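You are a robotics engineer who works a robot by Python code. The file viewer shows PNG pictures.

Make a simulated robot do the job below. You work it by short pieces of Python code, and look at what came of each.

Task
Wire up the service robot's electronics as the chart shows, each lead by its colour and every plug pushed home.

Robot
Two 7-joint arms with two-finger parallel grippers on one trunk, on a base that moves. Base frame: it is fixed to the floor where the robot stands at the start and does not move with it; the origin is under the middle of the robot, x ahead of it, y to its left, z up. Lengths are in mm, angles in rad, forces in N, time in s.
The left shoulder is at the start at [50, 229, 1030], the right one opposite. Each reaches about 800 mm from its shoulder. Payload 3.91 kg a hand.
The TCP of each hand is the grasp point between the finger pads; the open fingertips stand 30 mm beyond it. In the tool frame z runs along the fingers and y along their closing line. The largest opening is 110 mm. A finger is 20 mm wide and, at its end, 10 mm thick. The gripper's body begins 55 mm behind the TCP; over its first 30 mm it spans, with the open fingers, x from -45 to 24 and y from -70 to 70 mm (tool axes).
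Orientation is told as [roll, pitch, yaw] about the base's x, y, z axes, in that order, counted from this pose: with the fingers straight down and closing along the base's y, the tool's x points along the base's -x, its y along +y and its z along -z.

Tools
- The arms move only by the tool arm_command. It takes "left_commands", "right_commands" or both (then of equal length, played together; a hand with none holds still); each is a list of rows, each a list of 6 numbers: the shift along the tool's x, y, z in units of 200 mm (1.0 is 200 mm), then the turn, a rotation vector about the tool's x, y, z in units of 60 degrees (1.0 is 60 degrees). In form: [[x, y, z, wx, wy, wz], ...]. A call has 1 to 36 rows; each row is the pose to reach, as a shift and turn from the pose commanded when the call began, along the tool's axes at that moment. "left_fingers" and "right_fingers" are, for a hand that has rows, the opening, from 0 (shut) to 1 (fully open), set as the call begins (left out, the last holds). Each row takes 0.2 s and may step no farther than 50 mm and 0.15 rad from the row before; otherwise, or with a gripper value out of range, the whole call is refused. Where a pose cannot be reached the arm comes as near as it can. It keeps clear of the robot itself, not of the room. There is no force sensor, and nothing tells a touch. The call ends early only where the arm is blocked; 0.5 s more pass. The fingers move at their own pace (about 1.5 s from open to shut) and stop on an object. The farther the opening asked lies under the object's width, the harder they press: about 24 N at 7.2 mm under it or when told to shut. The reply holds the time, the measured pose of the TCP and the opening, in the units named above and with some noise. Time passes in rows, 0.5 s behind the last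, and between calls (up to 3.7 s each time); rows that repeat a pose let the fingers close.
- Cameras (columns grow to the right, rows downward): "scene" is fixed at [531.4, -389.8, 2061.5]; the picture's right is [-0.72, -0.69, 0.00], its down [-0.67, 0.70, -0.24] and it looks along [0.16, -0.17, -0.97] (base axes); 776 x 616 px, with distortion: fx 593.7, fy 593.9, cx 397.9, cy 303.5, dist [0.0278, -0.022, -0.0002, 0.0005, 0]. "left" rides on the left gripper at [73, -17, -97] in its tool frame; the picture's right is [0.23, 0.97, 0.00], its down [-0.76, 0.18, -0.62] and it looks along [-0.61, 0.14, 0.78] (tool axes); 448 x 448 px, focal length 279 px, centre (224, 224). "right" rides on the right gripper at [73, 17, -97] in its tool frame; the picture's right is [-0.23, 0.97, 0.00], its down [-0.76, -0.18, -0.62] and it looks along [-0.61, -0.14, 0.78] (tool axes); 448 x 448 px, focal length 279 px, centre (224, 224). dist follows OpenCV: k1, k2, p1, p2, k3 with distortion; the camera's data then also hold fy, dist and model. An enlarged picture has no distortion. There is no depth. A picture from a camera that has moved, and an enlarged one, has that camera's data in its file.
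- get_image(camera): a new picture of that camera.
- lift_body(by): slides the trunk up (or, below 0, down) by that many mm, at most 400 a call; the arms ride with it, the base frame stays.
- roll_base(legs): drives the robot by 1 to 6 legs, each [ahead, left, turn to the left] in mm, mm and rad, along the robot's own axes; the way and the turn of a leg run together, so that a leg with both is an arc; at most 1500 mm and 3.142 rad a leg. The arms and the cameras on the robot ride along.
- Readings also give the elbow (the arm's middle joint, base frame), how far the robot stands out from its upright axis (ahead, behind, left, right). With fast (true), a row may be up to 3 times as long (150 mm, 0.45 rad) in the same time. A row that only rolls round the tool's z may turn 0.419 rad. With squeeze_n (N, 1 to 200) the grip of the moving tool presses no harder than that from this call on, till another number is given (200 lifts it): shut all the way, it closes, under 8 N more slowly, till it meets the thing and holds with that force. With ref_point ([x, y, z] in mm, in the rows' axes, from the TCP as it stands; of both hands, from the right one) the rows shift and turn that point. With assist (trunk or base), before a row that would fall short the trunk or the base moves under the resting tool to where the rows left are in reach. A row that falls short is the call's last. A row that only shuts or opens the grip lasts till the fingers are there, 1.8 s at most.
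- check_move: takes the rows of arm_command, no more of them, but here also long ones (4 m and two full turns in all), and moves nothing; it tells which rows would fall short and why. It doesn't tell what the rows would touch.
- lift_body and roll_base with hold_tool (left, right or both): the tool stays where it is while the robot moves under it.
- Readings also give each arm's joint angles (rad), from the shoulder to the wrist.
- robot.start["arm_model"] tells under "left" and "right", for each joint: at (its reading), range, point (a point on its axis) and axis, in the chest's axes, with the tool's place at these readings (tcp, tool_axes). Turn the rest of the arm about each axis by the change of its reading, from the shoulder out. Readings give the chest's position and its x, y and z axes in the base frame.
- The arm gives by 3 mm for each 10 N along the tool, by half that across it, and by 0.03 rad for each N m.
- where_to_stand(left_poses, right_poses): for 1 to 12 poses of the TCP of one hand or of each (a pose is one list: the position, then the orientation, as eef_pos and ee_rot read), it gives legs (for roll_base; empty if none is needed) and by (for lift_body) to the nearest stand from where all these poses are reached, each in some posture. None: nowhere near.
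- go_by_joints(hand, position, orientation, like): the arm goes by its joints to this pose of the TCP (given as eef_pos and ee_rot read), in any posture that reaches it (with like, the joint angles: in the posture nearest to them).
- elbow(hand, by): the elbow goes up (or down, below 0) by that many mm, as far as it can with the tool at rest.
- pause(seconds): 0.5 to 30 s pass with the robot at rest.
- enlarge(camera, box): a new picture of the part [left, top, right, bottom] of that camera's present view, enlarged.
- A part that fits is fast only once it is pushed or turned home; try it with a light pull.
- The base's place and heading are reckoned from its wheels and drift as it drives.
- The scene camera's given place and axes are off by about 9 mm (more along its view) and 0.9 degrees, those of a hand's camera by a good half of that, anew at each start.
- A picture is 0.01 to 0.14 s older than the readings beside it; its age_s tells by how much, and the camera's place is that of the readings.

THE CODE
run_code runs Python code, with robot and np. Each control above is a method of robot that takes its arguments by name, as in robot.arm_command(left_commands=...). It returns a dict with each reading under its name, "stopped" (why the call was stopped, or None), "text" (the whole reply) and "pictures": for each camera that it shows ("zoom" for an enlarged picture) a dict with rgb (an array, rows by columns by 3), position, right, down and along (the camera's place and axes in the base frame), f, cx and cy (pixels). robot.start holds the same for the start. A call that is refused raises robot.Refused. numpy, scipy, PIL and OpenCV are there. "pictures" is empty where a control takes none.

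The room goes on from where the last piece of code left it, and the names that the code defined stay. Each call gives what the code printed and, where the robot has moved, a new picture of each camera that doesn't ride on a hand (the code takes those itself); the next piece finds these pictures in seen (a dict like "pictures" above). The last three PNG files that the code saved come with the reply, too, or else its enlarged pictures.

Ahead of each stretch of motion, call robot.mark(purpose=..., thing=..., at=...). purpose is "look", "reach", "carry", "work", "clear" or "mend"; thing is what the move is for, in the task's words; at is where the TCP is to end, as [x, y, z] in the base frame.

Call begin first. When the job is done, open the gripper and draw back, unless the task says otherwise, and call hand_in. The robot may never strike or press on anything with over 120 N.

Request:
begin()

```text
The code runs in /workdir/runs/start0.
time_s: 0.0
left_eef_pos: [351.7, -21.6, 1055.0]
left_ee_rot: [0.001, 0.0, 0.0]
left_gripper_width: 110.2
left_joint angles: [1.869, 0.145, -1.199, 1.632, -1.227, 1.948, -1.532]
left_elbow: [340.6, 255.8, 1128.9]
right_eef_pos: [328.5, -351.5, 1024.5]
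right_ee_rot: [-0.001, 0.0, 0.0]
right_gripper_width: 109.9
right_joint angles: [-0.03, 2.025, 0.412, 2.033, -0.995, 1.672, -2.546]
right_elbow: [73.0, -504.2, 1173.7]
trunk travel left (down, up): [-250.0, 253.0]
robot x, y, heading: [-1.8, -0.0, -0.003]
stands out: [411.0, 295.0, 315.0, 577.0]
chest position: [0.6, -0.0, 1029.6]
chest axes: [[1.0, 0.0, 0.0], [0.0, 1.0, 0.0], [0.0, 0.0, 1.0]]
at 0 s; pictures: scene
```

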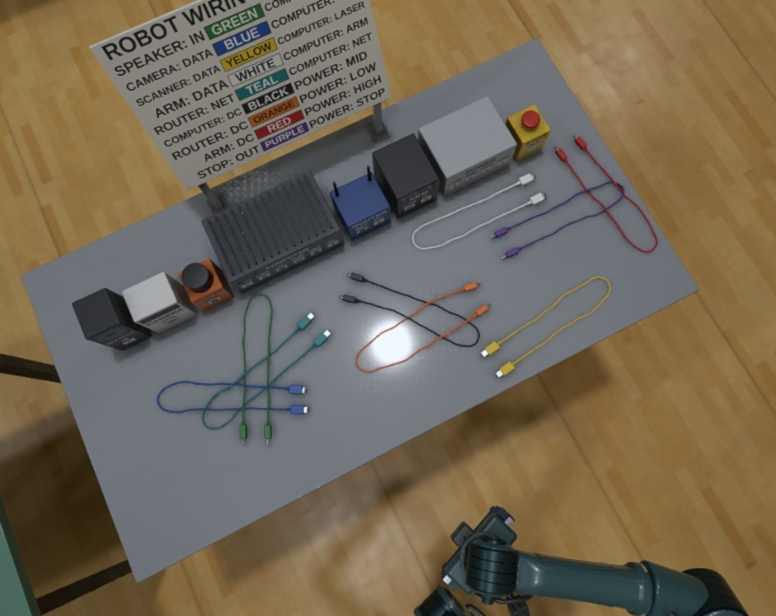

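```python
import json
def show(d, ind=0):
    for k,v in d.items():
        if k=='pictures':
            for c,p in v.items():
                print(c, {kk:(vv if kk!='rgb' else vv.shape) for kk,vv in p.items()})
        else: print(k, v)
show(robot.start)
r=robot.enlarge(camera='scene', box=[80,0,400,200])
show(r)
r=robot.enlarge(camera='scene', box=[60,220,260,380])
r=robot.enlarge(camera='scene', box=[200,160,400,320])
```

```text
stopped None
text time_s: 0.0
left_eef_pos: [351.7, -21.6, 1055.0]
left_ee_rot: [0.001, 0.0, 0.0]
left_gripper_width: 110.2
left_joint angles: [1.869, 0.145, -1.199, 1.632, -1.227, 1.948, -1.532]
left_elbow: [340.6, 255.8, 1128.9]
right_eef_pos: [328.5, -351.5, 1024.5]
right_ee_rot: [-0.001, 0.0, 0.0]
right_gripper_width: 109.9
right_joint angles: [-0.03, 2.025, 0.412, 2.033, -0.995, 1.672, -2.546]
right_elbow: [73.0, -504.2, 1173.7]
trunk travel left (down, up): [-250.0, 253.0]
robot x, y, heading: [-1.8, -0.0, -0.003]
stands out: [411.0, 295.0, 315.0, 577.0]
chest position: [0.6, -0.0, 1029.6]
chest axes: [[1.0, 0.0, 0.0], [0.0, 1.0, 0.0], [0.0, 0.0, 1.0]]
time_s 0.0
left_eef_pos [351.7, -21.6, 1055.0]
left_ee_rot [0.001, 0.0, 0.0]
left_gripper_width 110.2
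left_joint angles [1.869, 0.145, -1.199, 1.632, -1.227, 1.948, -1.532]
left_elbow [340.6, 255.8, 1128.9]
right_eef_pos [328.5, -351.5, 1024.5]
right_ee_rot [-0.001, 0.0, 0.0]
right_gripper_width 109.9
right_joint angles [-0.03, 2.025, 0.412, 2.033, -0.995, 1.672, -2.546]
right_elbow [73.0, -504.2, 1173.7]
trunk travel left (down, up) [-250.0, 253.0]
robot x, y, heading [-1.8, -0.0, -0.003]
stands out [411.0, 295.0, 315.0, 577.0]
chest position [0.6, -0.0, 1029.6]
chest axes [[1.0, 0.0, 0.0], [0.0, 1.0, 0.0], [0.0, 0.0, 1.0]]
scene {'position': array([ 531.4, -389.8, 2061.5]), 'right': array([-0.72 , -0.694,  0.   ]), 'down': array([-0.6742,  0.6995, -0.2369]), 'along': array([ 0.1644, -0.1706, -0.9715]), 'f': 593.7, 'cx': 397.9, 'cy': 303.5, 'fy': 593.9, 'dist': array([ 0.0278, -0.022 , -0.0002,  0.0005,  0.    ]), 'model': 'radial', 'age_s': 0.106, 'rgb': (616, 776, 3)}
right {'position': array([ 256. , -333.7, 1119.5]), 'right': array([0.2266, 0.974 , 0.0022]), 'down': array([ 0.7617, -0.1786,  0.6229]), 'along': array([ 0.6071, -0.1395, -0.7823]), 'f': 279.3, 'cx': 224.0, 'cy': 224.0, 'age_s': 0.025, 'rgb': (448, 448, 3)}
left {'position': array([ 278.5,  -39.3, 1150.9]), 'right': array([-2.274e-01,  9.738e-01, -1.000e-04]), 'down': array([0.7611, 0.1778, 0.6238]), 'along': array([ 0.6075,  0.1417, -0.7816]), 'f': 279.3, 'cx': 224.0, 'cy': 224.0, 'age_s': 0.023, 'rgb': (448, 448, 3)}
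arm_model {'left': {'at': [1.8689, 0.14469, -1.19887, 1.63171, -1.22662, 1.94796, -1.53205], 'range': [[-1.15192, 2.96706], [-0.40143, 2.56563], [-2.56563, 2.56563], [0.03491, 2.51327], [-2.86234, 2.86234], [-2.00713, 2.00713], [-3.00197, 3.00197]], 'point': [[50.0, 164.6, 0.0], [50.0, 229.0, 0.0], [138.0, 242.4, 27.0], [343.7, 255.2, 97.8], [359.1, 167.8, 139.5], [351.8, -21.7, 214.6], [351.8, -21.7, 159.6]], 'axis': [[0.0, -1.0, 0.0], [-0.2937, 0.0, 0.9559], [-0.9459, -0.1441, -0.2907], [0.3237, -0.3596, -0.8752], [0.036, 0.929, -0.3684], [0.9992, -0.0388, 0.0], [0.0, 0.0, 1.0]], 'slides': [False, False, False, False, False, False, False], 'tcp': [351.8, -21.7, 24.6], 'tool_axes': [[-1.0, -0.0001, 0.0], [-0.0001, 1.0, 0.0], [0.0, 0.0, -1.0]]}, 'right': {'at': [-0.02915, 2.02511, 0.4119, 2.03401, -0.99536, 1.6722, -2.54556], 'range': [[-1.15192, 2.96706], [-0.40143, 2.56563], [-2.56563, 2.56563], [0.03491, 2.51327], [-2.86234, 2.86234], [-2.00713, 2.00713], [-3.00197, 3.00197]], 'point': [[50.0, -164.6, 0.0], [50.0, -229.0, 0.0], [51.2, -312.6, 40.8], [72.5, -504.0, 142.7], [160.0, -464.9, 163.2], [328.0, -351.0, 184.0], [328.0, -350.9, 129.0]], 'axis': [[0.0, -1.0, 0.0], [-0.9996, 0.0, 0.0291], [0.0128, -0.8985, 0.4387], [-0.3761, 0.4022, 0.8347], [0.8232, 0.5586, 0.1018], [-0.5615, 0.8275, 0.0002], [0.0003, 0.0004, -1.0]], 'slides': [False, False, False, False, False, False, False], 'tcp': [328.0, -350.9, -6.0], 'tool_axes': [[-1.0, -0.0003, -0.0003], [-0.0003, 1.0, 0.0004], [0.0003, 0.0004, -1.0]]}}
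stopped None
text 2.44 times; it has an f, cx and cy of its own
2.44 times; it has an f, cx and cy of its own 
zoom {'position': array([ 531.4, -389.8, 2061.5]), 'right': array([-0.72 , -0.694,  0.   ]), 'down': array([-0.6742,  0.6995, -0.2369]), 'along': array([ 0.1644, -0.1706, -0.9715]), 'f': 1448.0, 'cx': 770.7, 'cy': 766.9, 'age_s': 0.106, 'rgb': (616, 776, 3)}
at 0 s; pictures: 002_zoom.png, 003_zoom.png, 004_zoom.png
```

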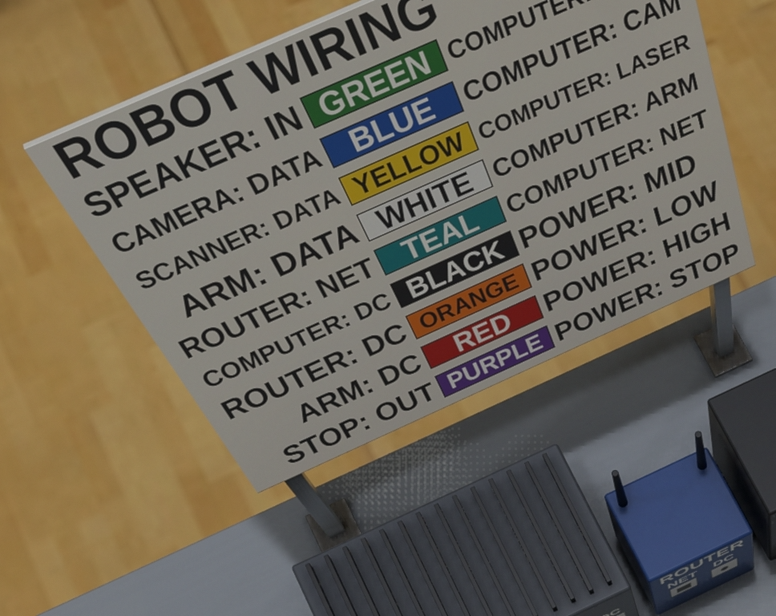

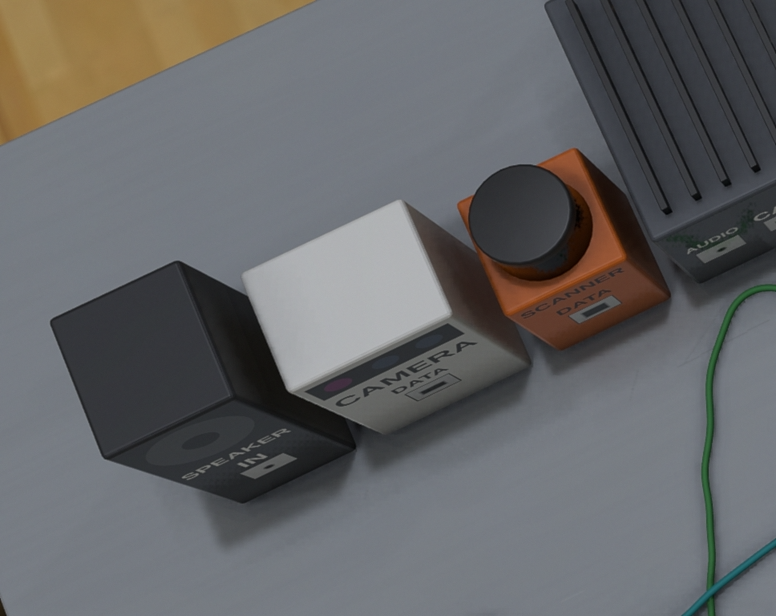

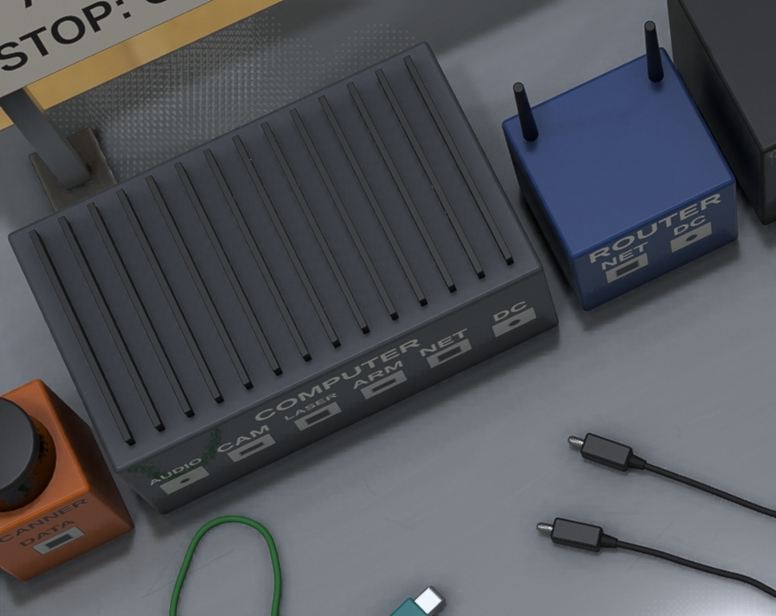

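```python
r=robot.enlarge(camera='scene', box=[370,90,560,240])
r=robot.enlarge(camera='scene', box=[460,120,680,290])
r=robot.enlarge(camera='scene', box=[140,280,360,460])
```

```text
at 0 s; pictures: 005_zoom.png, 006_zoom.png, 007_zoom.png
```

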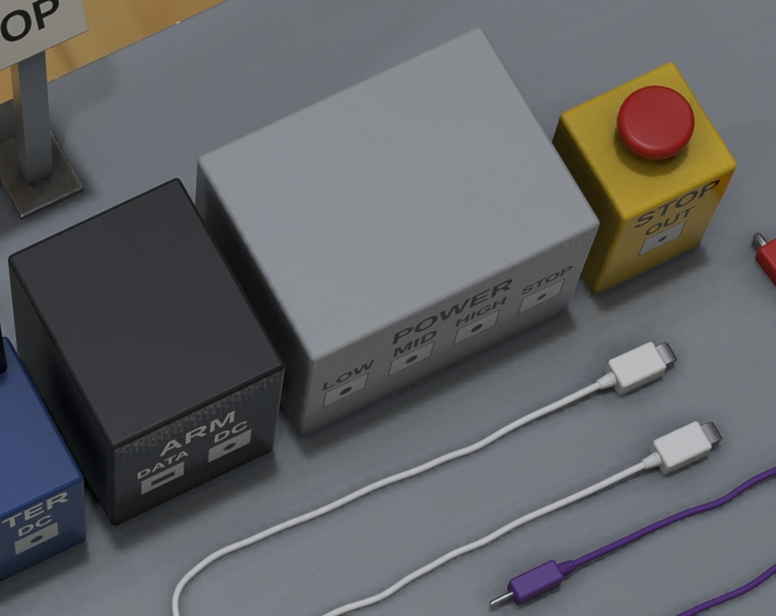

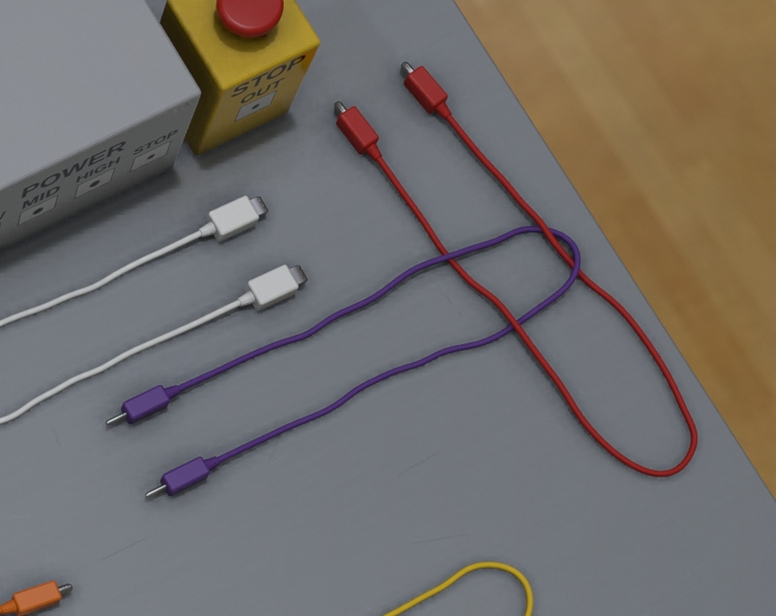

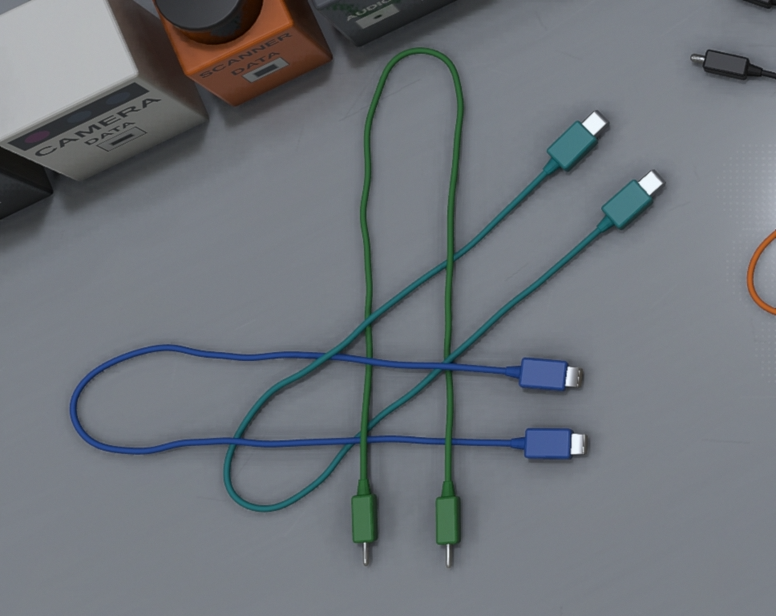

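```python
from PIL import Image
r=robot.enlarge(camera='scene', box=[330,250,630,400])
Image.fromarray(r['pictures']['zoom']['rgb']).save('a.png')
Image.fromarray(robot.start['pictures']['left']['rgb']).save('l.png')
Image.fromarray(robot.start['pictures']['right']['rgb']).save('r.png')
```

```text
at 0 s; pictures: a.png, l.png, r.png
```

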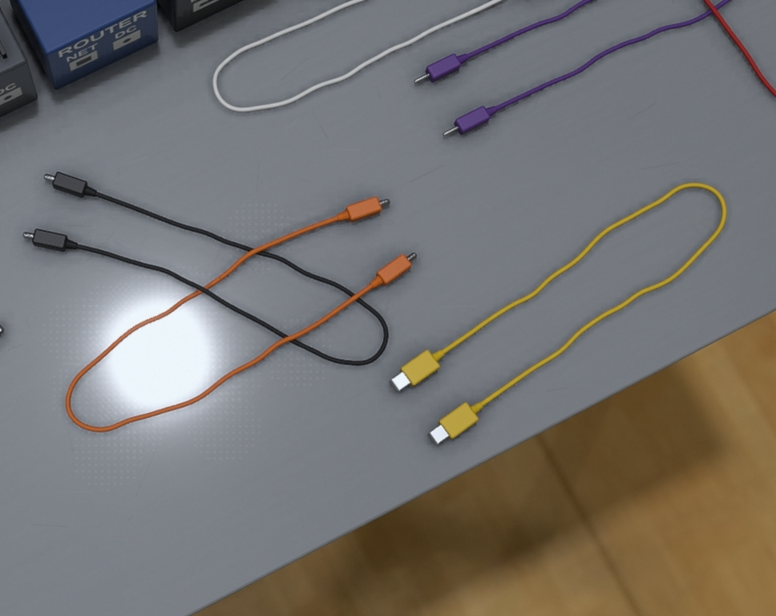

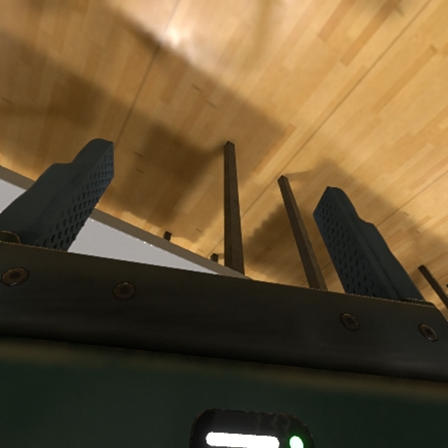

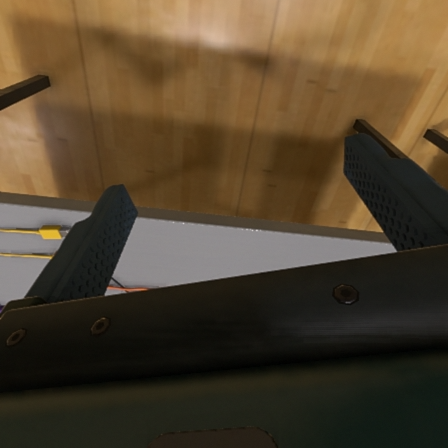

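```python
import cv2
from scipy.spatial.transform import Rotation as Rot
np.set_printoptions(precision=3,suppress=True,linewidth=160)
def cam_ray(p,uv):
    u,v=uv
    if 'dist' in p and p.get('dist') is not None:
        K=np.array([[p['f'],0,p['cx']],[0,p.get('fy',p['f']),p['cy']],[0,0,1]])
        x,y=cv2.undistortPoints(np.array([[[u,v]]],float),K,np.array(p['dist'],float))[0,0]
    else:
        x=(u-p['cx'])/p['f']; y=(v-p['cy'])/p['f']
    d=np.array(p['along'])+x*np.array(p['right'])+y*np.array(p['down'])
    return np.array(p['position'],float), d/np.linalg.norm(d)
def on_z(p,uv,z):
    o,d=cam_ray(p,uv); return o+d*(z-o[2])/d[2]
def proj(p,X):
    d=np.array(X,float)-p['position']
    x=d@p['right']/(d@p['along']); y=d@p['down']/(d@p['along'])
    if 'dist' in p and p.get('dist') is not None:
        k1,k2,p1,p2,k3=p['dist']; r2=x*x+y*y; s=1+k1*r2+k2*r2*r2+k3*r2**3
        x,y=x*s+2*p1*x*y+p2*(r2+2*x*x), y*s+p1*(r2+2*y*y)+2*p2*x*y
    return np.array([p['cx']+p['f']*x,p['cy']+p.get('fy',p['f'])*y])
def tri(obs):
    A=np.zeros((3,3));b=np.zeros(3)
    rays=[cam_ray(p,uv) for p,uv in obs]
    for o,d in rays:
        M=np.eye(3)-np.outer(d,d);A+=M;b+=M@o
    X=np.linalg.solve(A,b)
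    return X,[np.linalg.norm(np.cross(X-o,d)) for o,d in rays]
S0=robot.start['pictures']['scene'];R0=robot.start['pictures']['right'];L0=robot.start['pictures']['left']
z=robot.enlarge(camera='right',box=[0,180,150,330])['pictures']['zoom']
print(tri([(S0,(505,370)),(R0,(51,232))]))
for zz in (700,750,800,850):
    print(zz,[on_z(S0,uv,zz)[:2] for uv in [(22,274),(538,39),(698,291),(137,581)]])
    print('  ',[on_z(R0,uv,zz)[:2] for uv in [(0,203),(390,241)]],[on_z(L0,uv,zz)[:2] for uv in [(0,178),(240,276)]])
```

```text
(array([ 477.964, -671.354,  772.746]), [np.float64(1.2027062307054173), np.float64(1.2027062307054017)])
700 [array([1454.057,  -61.493]), array([  993.338, -1399.873]), array([  273.394, -1141.676]), array([740.217, 185.549])]
   [array([ 441.842, -791.735]), array([700.939, -91.782])] [array([ 617.354, -380.219]), array([777.309, 116.939])]
750 [array([1420.174,  -73.55 ]), array([  976.373, -1362.779]), array([  282.869, -1114.064]), array([732.549, 164.42 ])]
   [array([ 419.691, -737.142]), array([ 647.907, -120.616])] [array([ 579.779, -342.415]), array([721.997,  99.614])]
800 [array([1386.29 ,  -85.606]), array([  959.409, -1325.685]), array([  292.344, -1086.452]), array([724.88 , 143.291])]
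   [array([ 397.541, -682.549]), array([ 594.875, -149.45 ])] [array([ 542.203, -304.611]), array([666.684,  82.289])]
850 [array([1352.406,  -97.663]), array([  942.445, -1288.591]), array([  301.819, -1058.84 ]), array([717.211, 122.162])]
   [array([ 375.391, -627.956]), array([ 541.843, -178.284])] [array([ 504.628, -266.806]), array([611.371,  64.964])]
at 0 s; pictures: 009_zoom.png
```

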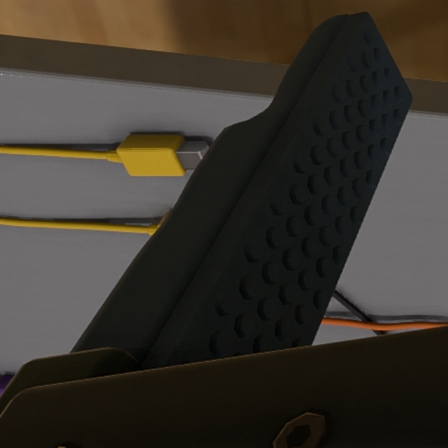

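```python
ZT=768
c=[on_z(S0,uv,ZT) for uv in [(22,274),(538,39),(698,291),(137,581)]]
e=c[3]-c[2]; TH=-np.arctan2(e[0],e[1]); print(TH,np.linalg.norm(e),np.linalg.norm(c[0]-c[1]),np.linalg.norm(c[0]-c[3]),np.linalg.norm(c[1]-c[2]))
e2=c[0]-c[1];print(-np.arctan2(e2[0],e2[1]))
def Rz(a): return np.array([[np.cos(a),-np.sin(a),0],[np.sin(a),np.cos(a),0],[0,0,1]])
RT=Rz(TH)
def toT(X): return RT.T@np.array(X,float)
def toB(X): return RT@np.array(X,float)
print([toT(x) for x in c])
def projN(p,X):
    d=X-p['position']; zc=d@p['along']
    x=d@p['right']/zc; y=d@p['down']/zc
    if 'dist' in p and p.get('dist') is not None:
        k1,k2,p1,p2,k3=p['dist']; r2=x*x+y*y; s=1+k1*r2+k2*r2*r2+k3*r2**3
        x,y=x*s+2*p1*x*y+p2*(r2+2*x*x), y*s+p1*(r2+2*y*y)+2*p2*x*y
    return (p['cx']+p['f']*x).astype(np.float32),(p['cy']+p.get('fy',p['f'])*y).astype(np.float32)
def mosaic_pics(boxes=None):
    ps=[]
    if boxes is None:
        boxes=[[x,y,x+194,y+154] for y in (60,200,340) for x in (40,200,360,520)]
    for b in boxes: ps.append(robot.enlarge(camera='scene',box=b)['pictures']['zoom'])
    return ps
def topmap(ps,z,x0,x1,y0,y1,s=1.0,grid=100):
    xs=np.arange(x1,x0,-1/s); ys=np.arange(y1,y0,-1/s)
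    Y,X=np.meshgrid(ys,xs)
    P=np.stack([X,Y,np.full_like(X,z)],-1)@RT.T
    out=np.zeros(X.shape+(3,),np.uint8)
    for p in ps:
        u,v=projN(p,P); h,w=p['rgb'].shape[:2]
        m=(u>2)&(v>2)&(u<w-3)&(v<h-3)
        im=cv2.remap(np.ascontiguousarray(p['rgb']),u,v,cv2.INTER_LINEAR)
        out[m]=im[m]
    if grid:
        for gx in range(int(np.ceil(x0/grid))*grid,int(x1),grid):
            r=int((x1-gx)*s); cv2.line(out,(0,r),(12,r),(255,255,0),1); cv2.putText(out,str(gx),(14,r+4),0,0.4,(255,255,0),1)
            for gy in range(int(np.ceil(y0/grid))*grid,int(y1),grid):
                cv2.drawMarker(out,(int((y1-gy)*s),r),(255,255,0),cv2.MARKER_CROSS,5,1)
        for gy in range(int(np.ceil(y0/grid))*grid,int(y1),grid):
            cc=int((y1-gy)*s); cv2.putText(out,str(gy),(cc-12,12),0,0.4,(255,255,0),1)
    return out
PS0=mosaic_pics()
Image.fromarray(topmap([S0]+PS0,ZT,600,1400,-1000,450,1.0)).save('map.png')
```

```text
-0.33821379719713873 1336.6607530335523 1344.7644644391764 717.6517460347401 726.6425486195213
-0.33153134930927036
[array([1354.056,  393.692,  768.   ]), array([1363.042, -951.042,  768.   ]), array([ 636.413, -946.585,  768.   ]), array([636.413, 390.075, 768.   ])]
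at 0 s; pictures: map.png
```

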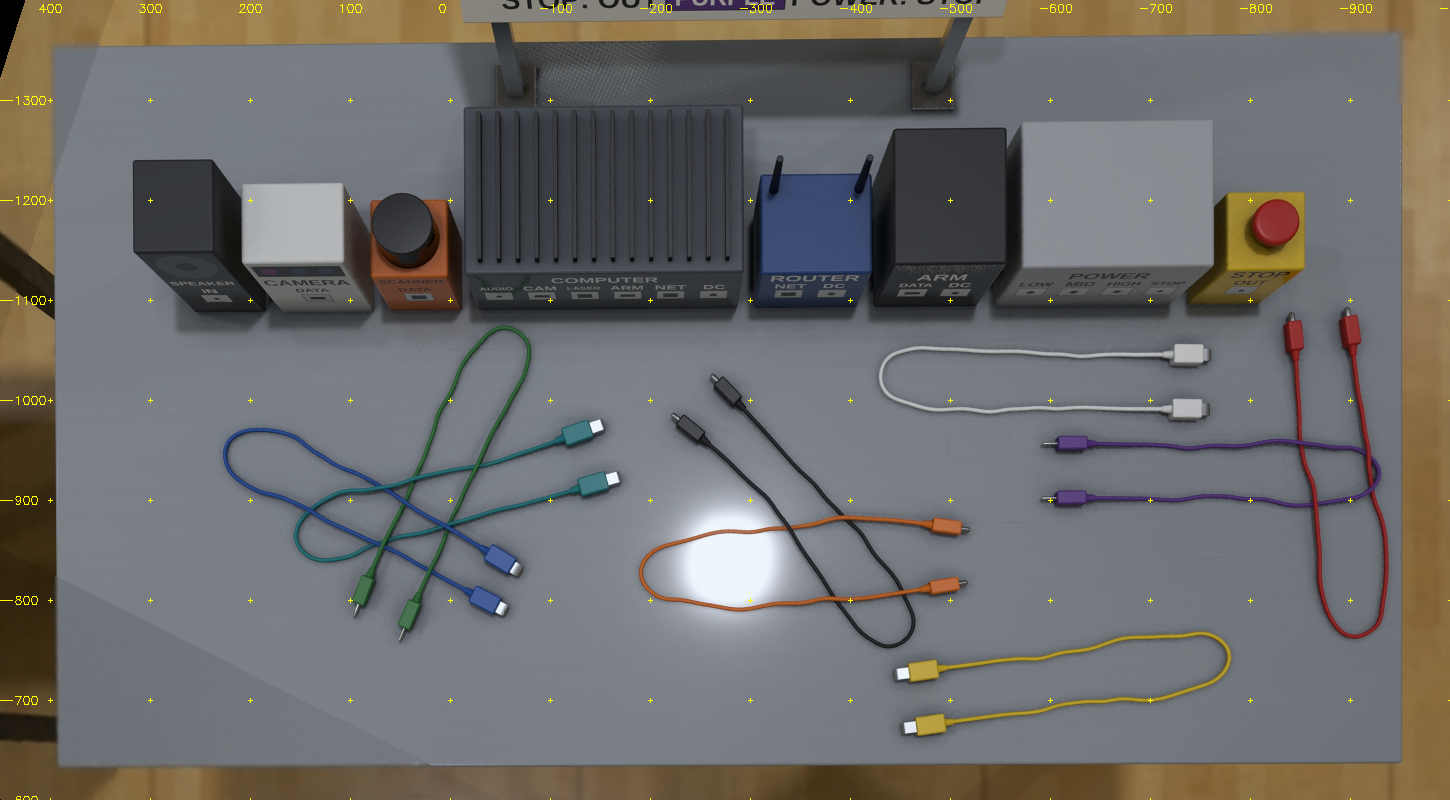

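```python
def frontmap(ps,x,y0,y1,z0,z1,s=1.4):
    zs=np.arange(z1,z0,-1/s); ys=np.arange(y1,y0,-1/s)
    Y,Z=np.meshgrid(ys,zs)
    P=np.stack([np.full_like(Y,x),Y,Z],-1)@RT.T
    out=np.zeros(Y.shape+(3,),np.uint8)
    for p in ps:
        u,v=projN(p,P); h,w=p['rgb'].shape[:2]
        m=(u>2)&(v>2)&(u<w-3)&(v<h-3)
        im=cv2.remap(np.ascontiguousarray(p['rgb']),u,v,cv2.INTER_LINEAR)
        out[m]=im[m]
    for gz in range(int(np.ceil(z0/20))*20,int(z1),20):
        r=int((z1-gz)*s); cv2.line(out,(0,r),(8,r),(255,255,0),1); cv2.putText(out,str(gz),(10,r+4),0,0.35,(255,255,0),1)
    for gy in range(int(np.ceil(y0/50))*50,int(y1),50):
        cc=int((y1-gy)*s); cv2.putText(out,str(gy),(cc-12,out.shape[0]-12),0,0.4,(255,255,0),1);cv2.line(out,(cc,out.shape[0]-8),(cc,out.shape[0]),(255,255,0),1)
    return out
PS1=mosaic_pics([[x,y,x+129,y+102] for x,y in [(80,280),(170,240),(260,200),(350,160),(440,120)]])
A=frontmap(PS0+PS1,1092,-280,300,750,940,2.4);B=frontmap(PS0+PS1,1094,-860,-280,750,940,2.4)
Image.fromarray(np.vstack([A,B])).save('front.png')
z=robot.enlarge(camera='scene',box=[200,340,329,442])['pictures']['zoom'];Image.fromarray(z['rgb']).save('x1.png')
z=robot.enlarge(camera='scene',box=[380,270,509,372])['pictures']['zoom'];Image.fromarray(z['rgb']).save('x2.png')
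```

```text
at 0 s; pictures: front.png, x1.png, x2.png
```

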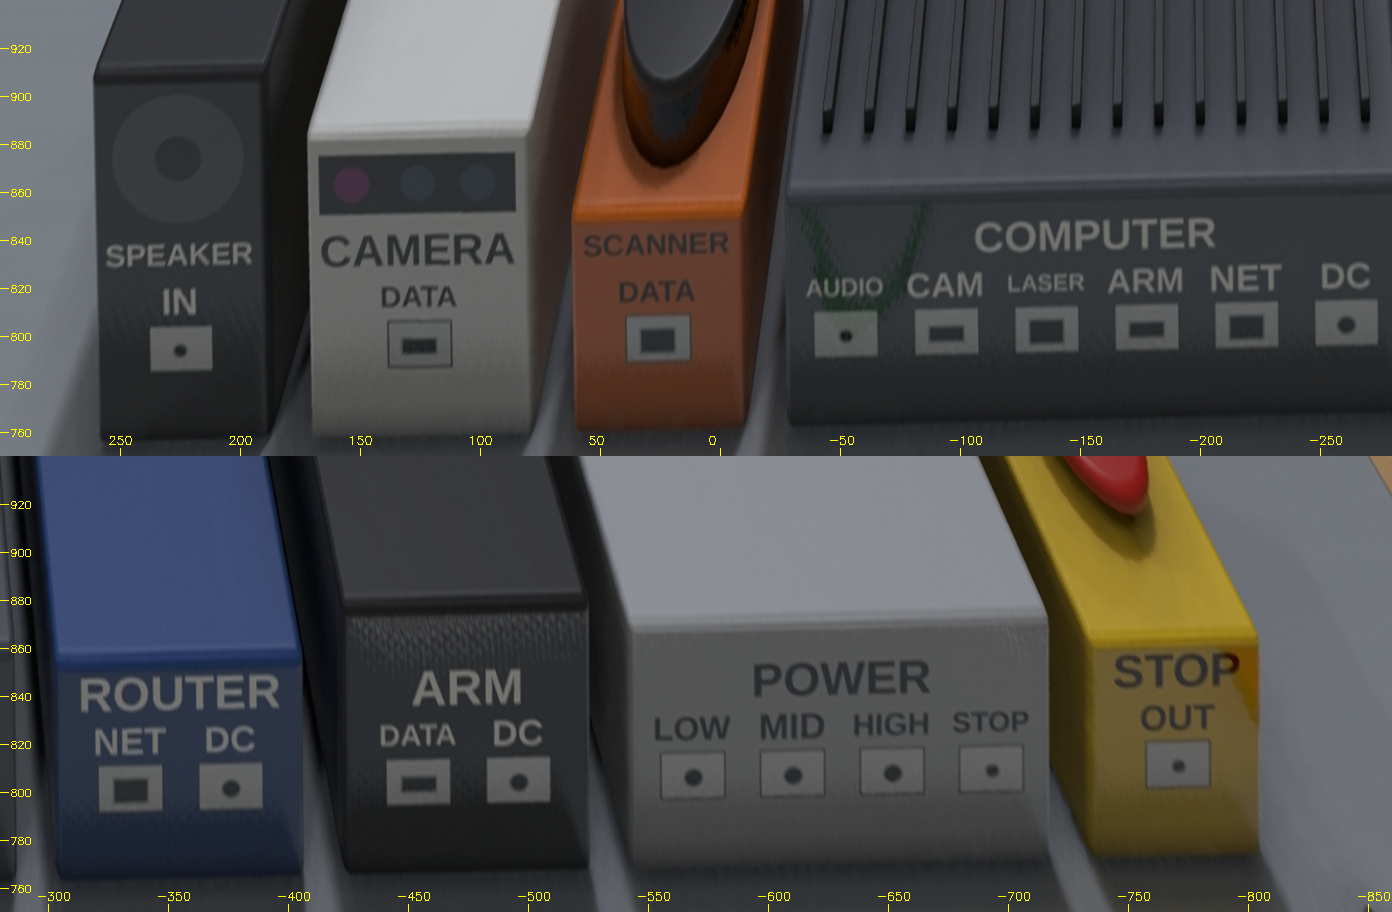

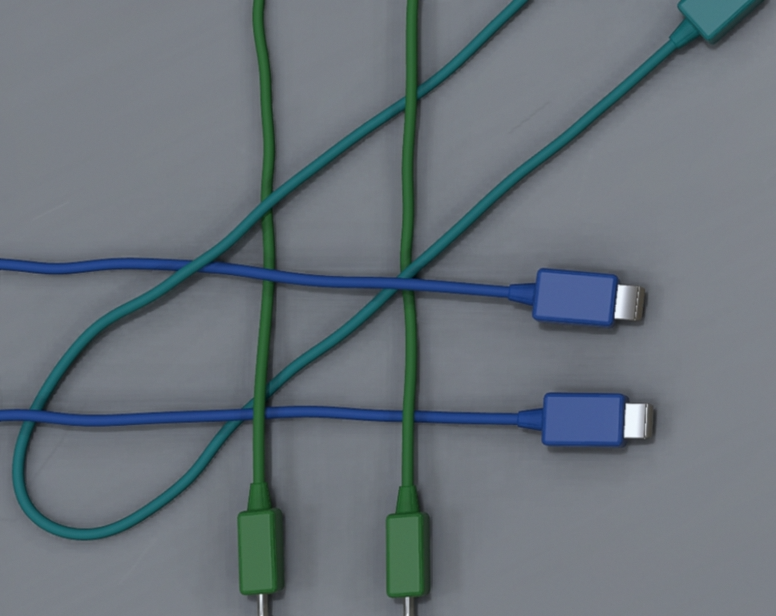

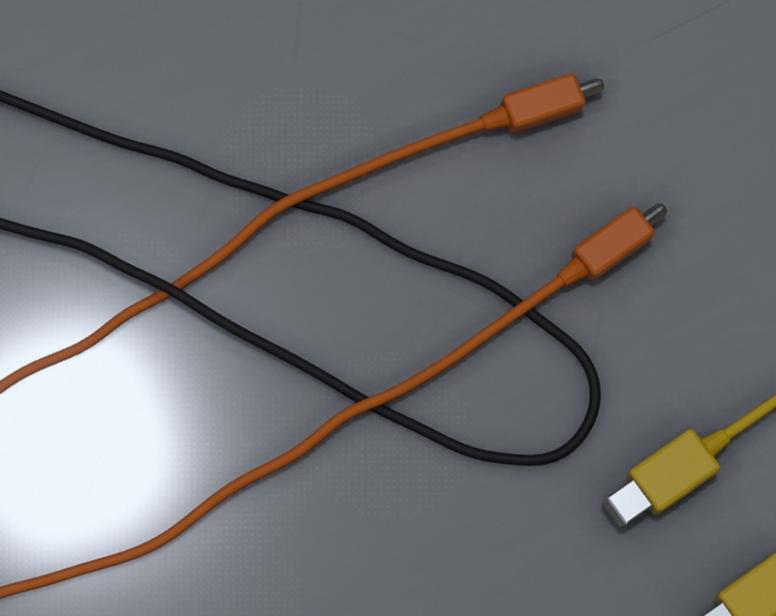

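```python
AM=robot.start['arm_model']
def fk(h,q,upto=None):
    m=AM[h]; R=np.eye(3); t=np.zeros(3); pts=[];axs=[]
    for i in range(7):
        a=np.array(m['axis'][i],float);a/=np.linalg.norm(a);p=np.array(m['point'][i],float)
        pts.append(R@p+t);axs.append(R@a)
        Ri=Rot.from_rotvec(a*(q[i]-m['at'][i])).as_matrix()
        t=t+R@(p-Ri@p);R=R@Ri
    return R@np.array(m['tcp'])+t, R@np.array(m['tool_axes']).T, np.array(pts),np.array(axs)
R0T=np.diag([-1.,1,-1])
def rpy2R(rpy): return Rot.from_euler('xyz',rpy).as_matrix()@R0T
def R2rpy(R): return Rot.from_matrix(R@R0T).as_euler('xyz')
def toolR(yaw,tilt,roll=0): # fingers lean toward heading yaw by tilt
    return Rz(yaw)@Rot.from_euler('x',roll).as_matrix()@Rot.from_euler('y',-tilt).as_matrix()@R0T
print(toolR(0,np.radians(30)))
pose=lambda xT,yT,zT,yaw: list(toB([xT,yT,zT]))+list(R2rpy(toolR(yaw+TH,np.radians(30))))
print(robot.where_to_stand(left_poses=[pose(1068,225,825,0),pose(1068,-220,825,0)],right_poses=[pose(1068,-260,825,0),pose(1068,-771,825,0)]))
print(robot.where_to_stand(left_poses=[pose(1068,225,825,0),pose(1068,-220,825,0),pose(815,85,795,np.radians(160))]))
import inspect
print([m for m in dir(robot) if not m.startswith('_')])
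```

```text
[[-0.866  0.     0.5  ]
 [ 0.     1.     0.   ]
 [-0.5    0.    -0.866]]
{'stopped': None, 'text': 'legs: [[375.0, -375.0, 0.0], [0.0, 0.0, -0.262]]\nby: 0.0', 'legs': [[375.0, -375.0, 0.0], [0.0, 0.0, -0.262]], 'by': 0.0, 'pictures': {}}
{'stopped': None, 'text': 'legs: [[375.0, -300.0, 0.0], [0.0, 0.0, -0.524]]\nby: 0.0', 'legs': [[375.0, -300.0, 0.0], [0.0, 0.0, -0.524]], 'by': 0.0, 'pictures': {}}
['Refused', 'start']
at 0 s; pictures: scene
```

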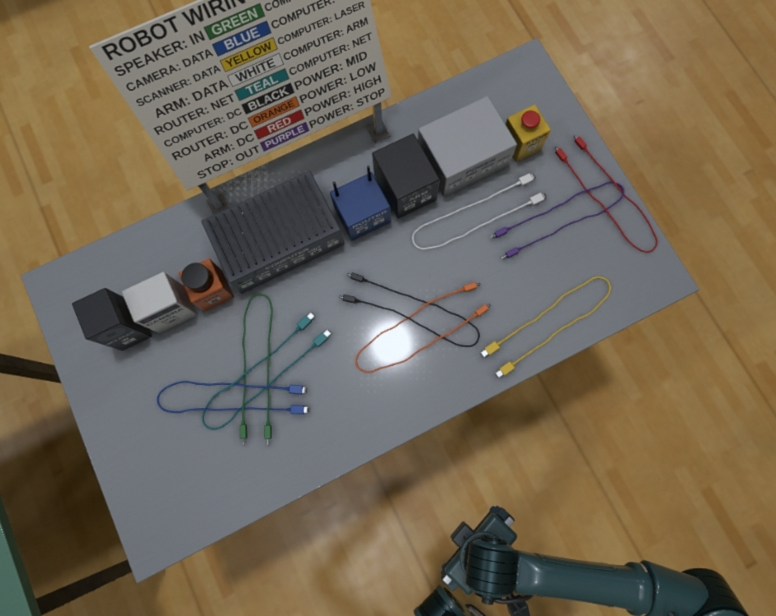

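```python
ST=dict(robot.start)
def upd(r):
    global ST
    for k,v in r.items():
        if k not in('pictures',): ST[k]=v
    return r
def leg_to(xB,yB,hd):
    x,y,h=ST['robot x, y, heading']
    d=Rz(-h)[:2,:2]@np.array([xB-x,yB-y]); th=hd-h
    if abs(th)<1e-4: return [float(d[0]),float(d[1]),float(th)]
    V=np.array([[np.sin(th),-(1-np.cos(th))],[1-np.cos(th),np.sin(th)]])/th
    a=np.linalg.solve(V,d); return [float(a[0]),float(a[1]),float(th)]
g=toB([290,-270,0]); L=leg_to(g[0],g[1],-0.335); print(L)
robot.mark(purpose='reach',thing='the leads on the table',at=list(map(float,toB([290+352,-270-21,1055]))))
r=upd(robot.roll_base(legs=[L])); print(r['text'])
```

```text
[243.27817544286998, -316.128993881036, -0.332]
time_s: 3.4
left_eef_pos: [508.5, -485.4, 1055.0]
left_ee_rot: [0.0, 0.001, -0.328]
left_gripper_width: 110.2
left_joint angles: [1.869, 0.145, -1.199, 1.632, -1.227, 1.948, -1.532]
left_elbow: [589.8, -221.3, 1127.2]
right_eef_pos: [379.6, -788.6, 1024.1]
right_ee_rot: [0.0, 0.0, -0.327]
right_gripper_width: 109.9
right_joint angles: [-0.03, 2.025, 0.412, 2.033, -0.995, 1.672, -2.546]
right_elbow: [89.0, -851.8, 1172.3]
trunk travel left (down, up): [-250.0, 253.0]
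robot x, y, heading: [183.8, -353.4, -0.331]
stands out: [411.0, 295.0, 315.0, 577.0]
chest position: [182.9, -351.2, 1030.0]
chest axes: [[0.9464, -0.3229, 0.0], [0.3229, 0.9464, -0.0004], [0.0001, 0.0003, 1.0]]
at 3 s; pictures: scene
```

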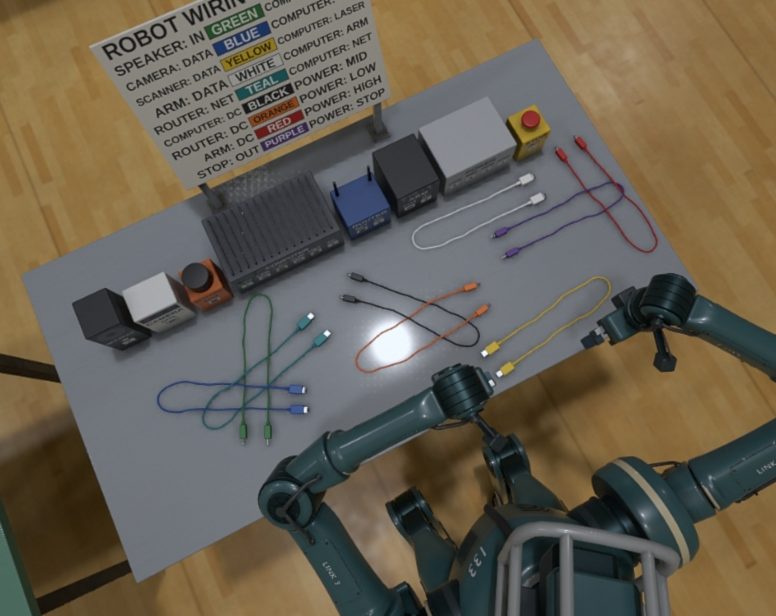

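```python
z=robot.enlarge(camera='scene',box=[330,370,640,616])['pictures']['zoom'];Image.fromarray(z['rgb']).save('x1.png')
for zz in (200,400,600,750,900,1100):
    print(zz,[toT(on_z(S0,uv,zz))[:2] for uv in [(403,493),(500,440),(468,530)]])
def grab(h):
    r=robot.get_image(camera=h); return r['pictures'][h]
L1=grab('left');R1=grab('right')
Image.fromarray(np.hstack([L1['rgb'],R1['rgb']])).save('l.png')
print(robot.get_image(camera='left')['text'])
```

```text
200 [array([ 508.908, -147.232]), array([ 513.734, -481.1  ]), array([ 330.896, -271.531])]
400 [array([ 521.986, -151.977]), array([ 526.294, -449.974]), array([ 363.1  , -262.922])]
600 [array([ 535.064, -156.722]), array([ 538.853, -418.848]), array([ 395.304, -254.312])]
750 [array([ 544.873, -160.281]), array([ 548.273, -395.504]), array([ 419.456, -247.855])]
900 [array([ 554.681, -163.84 ]), array([ 557.693, -372.16 ]), array([ 443.609, -241.398])]
1100 [array([ 567.759, -168.585]), array([ 570.252, -341.034]), array([ 475.813, -232.788])]
taken
at 3 s; pictures: x1.png, l.png
```

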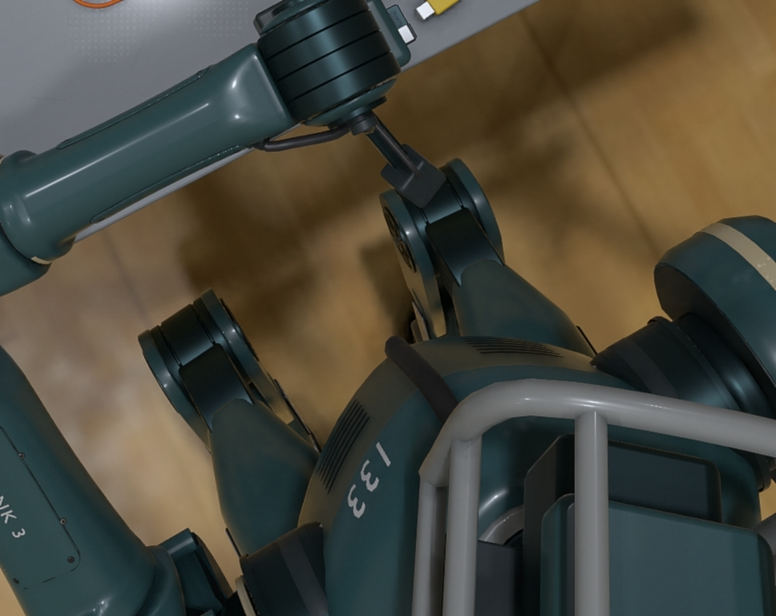

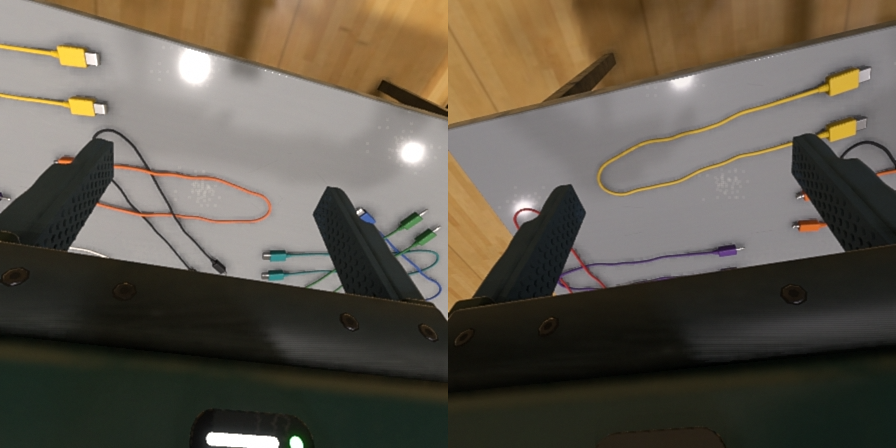

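```python
K1=robot.enlarge(camera='scene',box=[330,400,560,583])['pictures']['zoom']; B1=list(ST['robot x, y, heading'])
g=toB([362,-202,0]); L=leg_to(g[0],g[1],-0.333); print(L)
robot.mark(purpose='reach',thing='the leads on the table',at=list(map(float,toB([470+352,-100-21,1055]))))
r=upd(robot.roll_base(legs=[L])); print(r['text'])
K2=robot.enlarge(camera='scene',box=[330,400,560,583])['pictures']['zoom']; B2=list(ST['robot x, y, heading'])
Image.fromarray(np.hstack([K1['rgb'],K2['rgb']])).save('x1.png')
```

```text
[71.78948806858915, 69.9494389206783, -0.0020000000000000018]
time_s: 5.0
left_eef_pos: [596.0, -443.9, 1054.2]
left_ee_rot: [-0.001, 0.002, -0.331]
left_gripper_width: 110.2
left_joint angles: [1.869, 0.145, -1.199, 1.632, -1.227, 1.948, -1.532]
left_elbow: [682.4, -178.8, 1130.4]
right_eef_pos: [467.5, -746.8, 1023.5]
right_ee_rot: [0.0, 0.0, -0.331]
right_gripper_width: 109.9
right_joint angles: [-0.03, 2.025, 0.412, 2.033, -0.995, 1.672, -2.546]
right_elbow: [174.3, -806.7, 1172.2]
trunk travel left (down, up): [-250.0, 253.0]
robot x, y, heading: [269.8, -311.0, -0.334]
stands out: [411.0, 295.0, 315.0, 577.0]
chest position: [271.2, -307.8, 1030.3]
chest axes: [[0.9457, -0.3251, -0.0001], [0.3251, 0.9457, -0.0002], [0.0002, 0.0002, 1.0]]
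at 5 s; pictures: scene, x1.png
```

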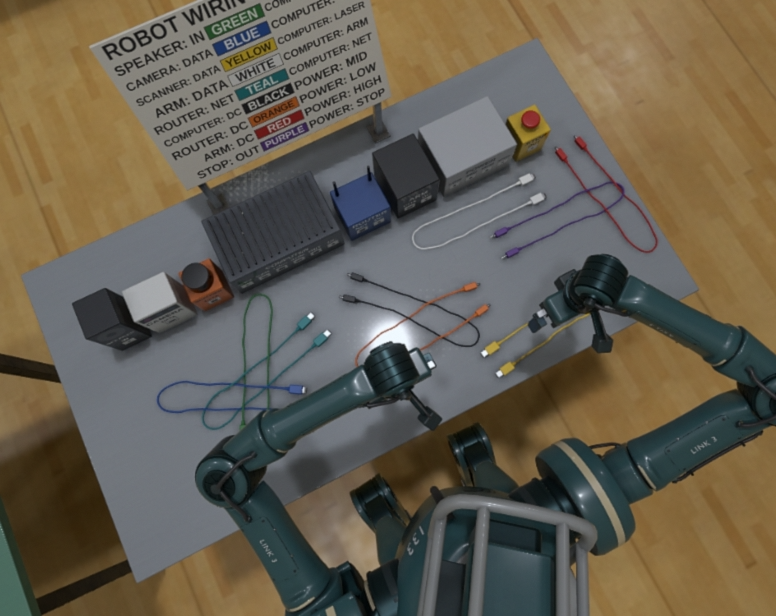

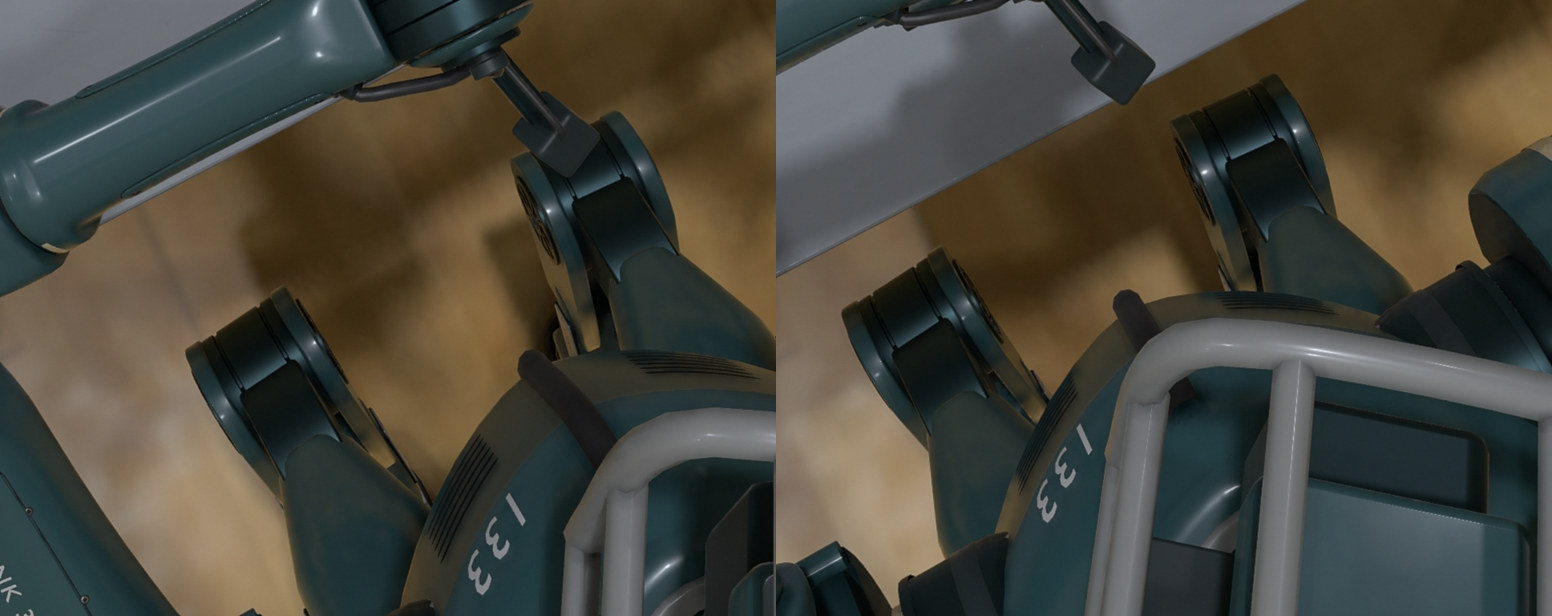

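```python
def inrobot(p,B):
    q=dict(p); R=Rz(-B[2]); q['position']=R@(p['position']-np.array([B[0],B[1],0]))
    for k in('right','down','along'): q[k]=R@p[k]
    return q
a,b=inrobot(K1,B1),inrobot(K2,B2)
for n,u1,u2 in [('kneeL',(187,347),(842-776,310)),('kneeL2',(283,287),(940-776,248)),('thighL',(320,436),(968-776,393)),('kneeR',(512,160),(1172-776,119)),('thighR',(648,248),(1298-776,208)),('handle',(527,352),(1127-776,292)),('133',(483,578),(1049-776,506))]:
    print(n,tri([(a,u1),(b,u2)]))
```

```text
kneeL (array([234.654, 169.079, 467.811]), [np.float64(1.6747680795654998), np.float64(1.6747680795655009)])
kneeL2 (array([240.513,  83.777, 459.943]), [np.float64(0.5410018929000905), np.float64(0.5410018929001454)])
thighL (array([143.601, 106.795, 543.16 ]), [np.float64(0.33269351415258913), np.float64(0.33269351415259085)])
kneeR (array([ 243.975, -119.993,  451.166]), [np.float64(1.0826974190616343), np.float64(1.0826974190616492)])
thighR (array([ 148.488, -166.223,  538.972]), [np.float64(0.36974631219440923), np.float64(0.3697463121944259)])
handle (array([186.526, -15.896, 968.189]), [np.float64(0.19931654417148958), np.float64(0.19931654417156447)])
133 (array([ 134.763,   59.951, 1120.294]), [np.float64(0.1228041827612333), np.float64(0.12280418276125715)])
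at 5 s; pictures: none, as the robot has not moved
```

```python
def ik(h,p,R,q0,iters=60,null=None):
    rng=np.array(AM[h]['range']);q=np.array(q0,float)
    for it in range(iters):
        t,Rq,pts,axs=fk(h,q)
        e=np.r_[(p-t)/200,Rot.from_matrix(R@Rq.T).as_rotvec()]
        if np.linalg.norm(e)<1e-4: break
        J=np.vstack([np.cross(axs,t-pts).T/200,axs.T])
        free=np.ones(7,bool)
        for _ in range(3):
            Jf=J*free; dq=Jf.T@np.linalg.solve(Jf@Jf.T+1e-3*np.eye(6),e)
            bad=((q+dq<rng[:,0]+.02)|(q+dq>rng[:,1]-.02))&free
            if not bad.any():break
            free&=~bad
        dq*=min(1,0.3/max(1e-9,abs(dq).max())); q=np.clip(q+dq,rng[:,0]+.02,rng[:,1]-.02)
    t,Rq,pts,axs=fk(h,q)
    return q,np.linalg.norm(p-t),np.linalg.norm(Rot.from_matrix(R@Rq.T).as_rotvec()),pts[3]
TILT=np.radians(30)
def simseq(h,stand,seq,q0=None,verbose=True):
    q=np.array(AM[h]['at'] if q0 is None else q0); C=np.array([stand[0],stand[1],1030])
    t,R,_,_=fk(h,q); cur=np.r_[t+C,0,0]
    for name,x,y,z,yaw in seq:
        tgt=np.array([x,y,z,np.radians(yaw),TILT]); worst=0
        for s in np.linspace(0,1,16)[1:]:
            w=cur+(tgt-cur)*s
            q,ep,er,el=ik(h,w[:3]-C,toolR(w[3],w[4]),q,20); worst=max(worst,ep+er*200)
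        cur=tgt
        if verbose: print(f'{name:8s} worst {worst:5.1f}',np.round(q,2),'elbow',np.round(el+C))
    return q
def pk(n,x,y,yaw): return (n,x-12*np.cos(np.radians(yaw)),y-12*np.sin(np.radians(yaw)),795,yaw)
def pt(n,y): return (n,1070,y,825,0)
SA=(455,-100)
print('left');simseq('left',SA,[pk('B1',840,-52,-120),pt('cam',-94),pk('B2',800,-35,-120),pt('camera',125),pk('G1',810,85,157),pt('spk',225),pk('G2',787,40,157),pt('audio',-52)])
print('left2');simseq('left',SA,[pk('G1',810,85,-203),pt('spk',225),pk('G2',787,40,-203),pt('audio',-52)])
print('right');simseq('right',SA,[pk('O1',873,-497,-95),pt('low',-569),pk('O2',815,-497,-82),pt('rdc',-376),pk('K1',1010,-275,46),pt('mid',-610),pk('K2',970,-238,46),pt('dc',-261),pk('T1',965,-125,-73),pt('net',-220),pk('T2',915,-145,-73),pt('rnet',-334),pk('W2',990,-738,-90),pt('arm',-178),pk('W1',1020,-738,-90),pt('adata',-454),pk('Y1',730,-470,97),pt('laser',-136),pk('Y2',675,-480,97),pt('scan',26)])
```

```text
left
B1       worst 249.1 [ 1.63  0.58 -1.52  2.35 -1.74  1.31 -2.88] elbow [ 774.  283. 1046.]
cam      worst 229.0 [ 1.64  0.14 -1.82  1.23 -1.92  1.14 -1.92] elbow [ 814.  153. 1047.]
B2       worst 163.5 [ 1.87  0.57 -2.14  2.41 -2.13  0.76 -2.82] elbow [ 767.  281. 1099.]
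camera   worst 149.3 [ 1.86  0.64 -2.15  1.51 -1.76  0.85 -2.15] elbow [ 755.  302. 1094.]
G1       worst   0.0 [ 1.79  0.57 -2.09  1.76 -1.11  1.56  0.64] elbow [ 771.  282. 1080.]
spk      worst   0.0 [ 1.87  0.84 -2.17  1.46 -1.67  0.8  -2.43] elbow [ 718.  349. 1084.]
G2       worst   0.0 [ 1.76  0.48 -2.03  1.81 -1.09  1.53  0.78] elbow [ 785.  257. 1075.]
audio    worst   0.0 [ 1.76  0.23 -2.    1.33 -1.81  1.02 -1.9 ] elbow [ 807.  181. 1080.]
left2
G1       worst 615.5 [ 1.49  0.48 -1.11  2.49 -1.5   1.82 -2.73] elbow [ 788.  256. 1015.]
spk      worst 584.7 [ 1.27  0.89 -1.24  1.46 -2.04  1.19 -2.57] elbow [706. 359. 974.]
G2       worst 554.8 [ 1.43  0.76 -1.53  2.49 -2.18  1.14 -2.81] elbow [741. 328. 997.]
audio    worst 506.1 [ 1.67  0.26 -1.85  1.33 -1.92  1.11 -1.93] elbow [ 809.  190. 1054.]
right
O1       worst   0.0 [-0.89  2.48  0.34  1.89 -1.54  1.17 -0.55] elbow [ 710. -514. 1173.]
low      worst  26.8 [-1.08  2.23  0.58  1.3  -1.34  0.58 -2.78] elbow [ 689. -567. 1109.]
O2       worst   0.0 [-0.76  2.3   0.26  2.21 -1.83  1.21 -0.53] elbow [ 663. -557. 1170.]
rdc      worst   0.0 [-1.07  2.54  0.61  1.5  -1.5   0.6  -2.27] elbow [ 744. -494. 1141.]
K1       worst  21.3 [-1.12  2.47  0.69  1.75 -1.48  0.43 -2.91] elbow [ 738. -512. 1124.]
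mid      worst  34.0 [-1.12  2.18  0.64  1.22 -1.31  0.61 -2.91] elbow [ 681. -576. 1096.]
K2       worst  28.7 [-1.13  2.47  0.75  1.86 -1.54  0.47 -2.82] elbow [ 738. -512. 1123.]
dc       worst  58.9 [-1.13  2.54  0.84  1.67 -1.77  0.7  -1.96] elbow [ 750. -492. 1131.]
T1       worst 240.4 [-1.13  2.54  1.03  1.96 -1.62  1.07 -0.62] elbow [ 750. -490. 1134.]
net      worst 230.5 [-1.13  2.54  0.88  1.72 -1.82  0.69 -1.9 ] elbow [ 750. -491. 1131.]
T2       worst 204.5 [-1.13  2.54  1.04  2.08 -1.66  1.15 -0.48] elbow [ 750. -490. 1134.]
rnet     worst 189.9 [-1.13  2.54  0.75  1.54 -1.64  0.69 -2.13] elbow [ 750. -493. 1129.]
W2       worst  22.5 [-1.13  2.42  0.15  0.99 -1.15  0.88 -1.53] elbow [ 725. -532. 1112.]
arm      worst 137.1 [-1.09  2.52  0.88  1.8  -1.85  0.64 -1.84] elbow [ 743. -497. 1139.]
W1       worst 113.4 [-1.13  2.41  0.19  0.98 -1.19  0.85 -1.52] elbow [ 724. -533. 1112.]
adata    worst  38.5 [-1.03  2.45  0.48  1.42 -1.27  0.52 -2.59] elbow [ 724. -518. 1142.]
Y1       worst 210.1 [-0.07  1.91 -0.84  2.29 -2.56 -0.01 -2.98] elbow [ 524. -626. 1119.]
laser    worst 176.8 [ 1.52  0.25 -1.63  1.3  -2.07  1.25 -1.99] elbow [ 810. -386. 1014.]
Y2       worst 327.9 [ 1.48  1.29 -1.7   2.47 -1.73  1.57 -2.88] elbow [ 609. -622. 1018.]
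scan     worst 275.4 [ 1.49 -0.32 -1.58  0.66 -2.09  1.24 -2.07] elbow [ 792. -212. 1006.]
at 5 s; pictures: none, as the robot has not moved
```

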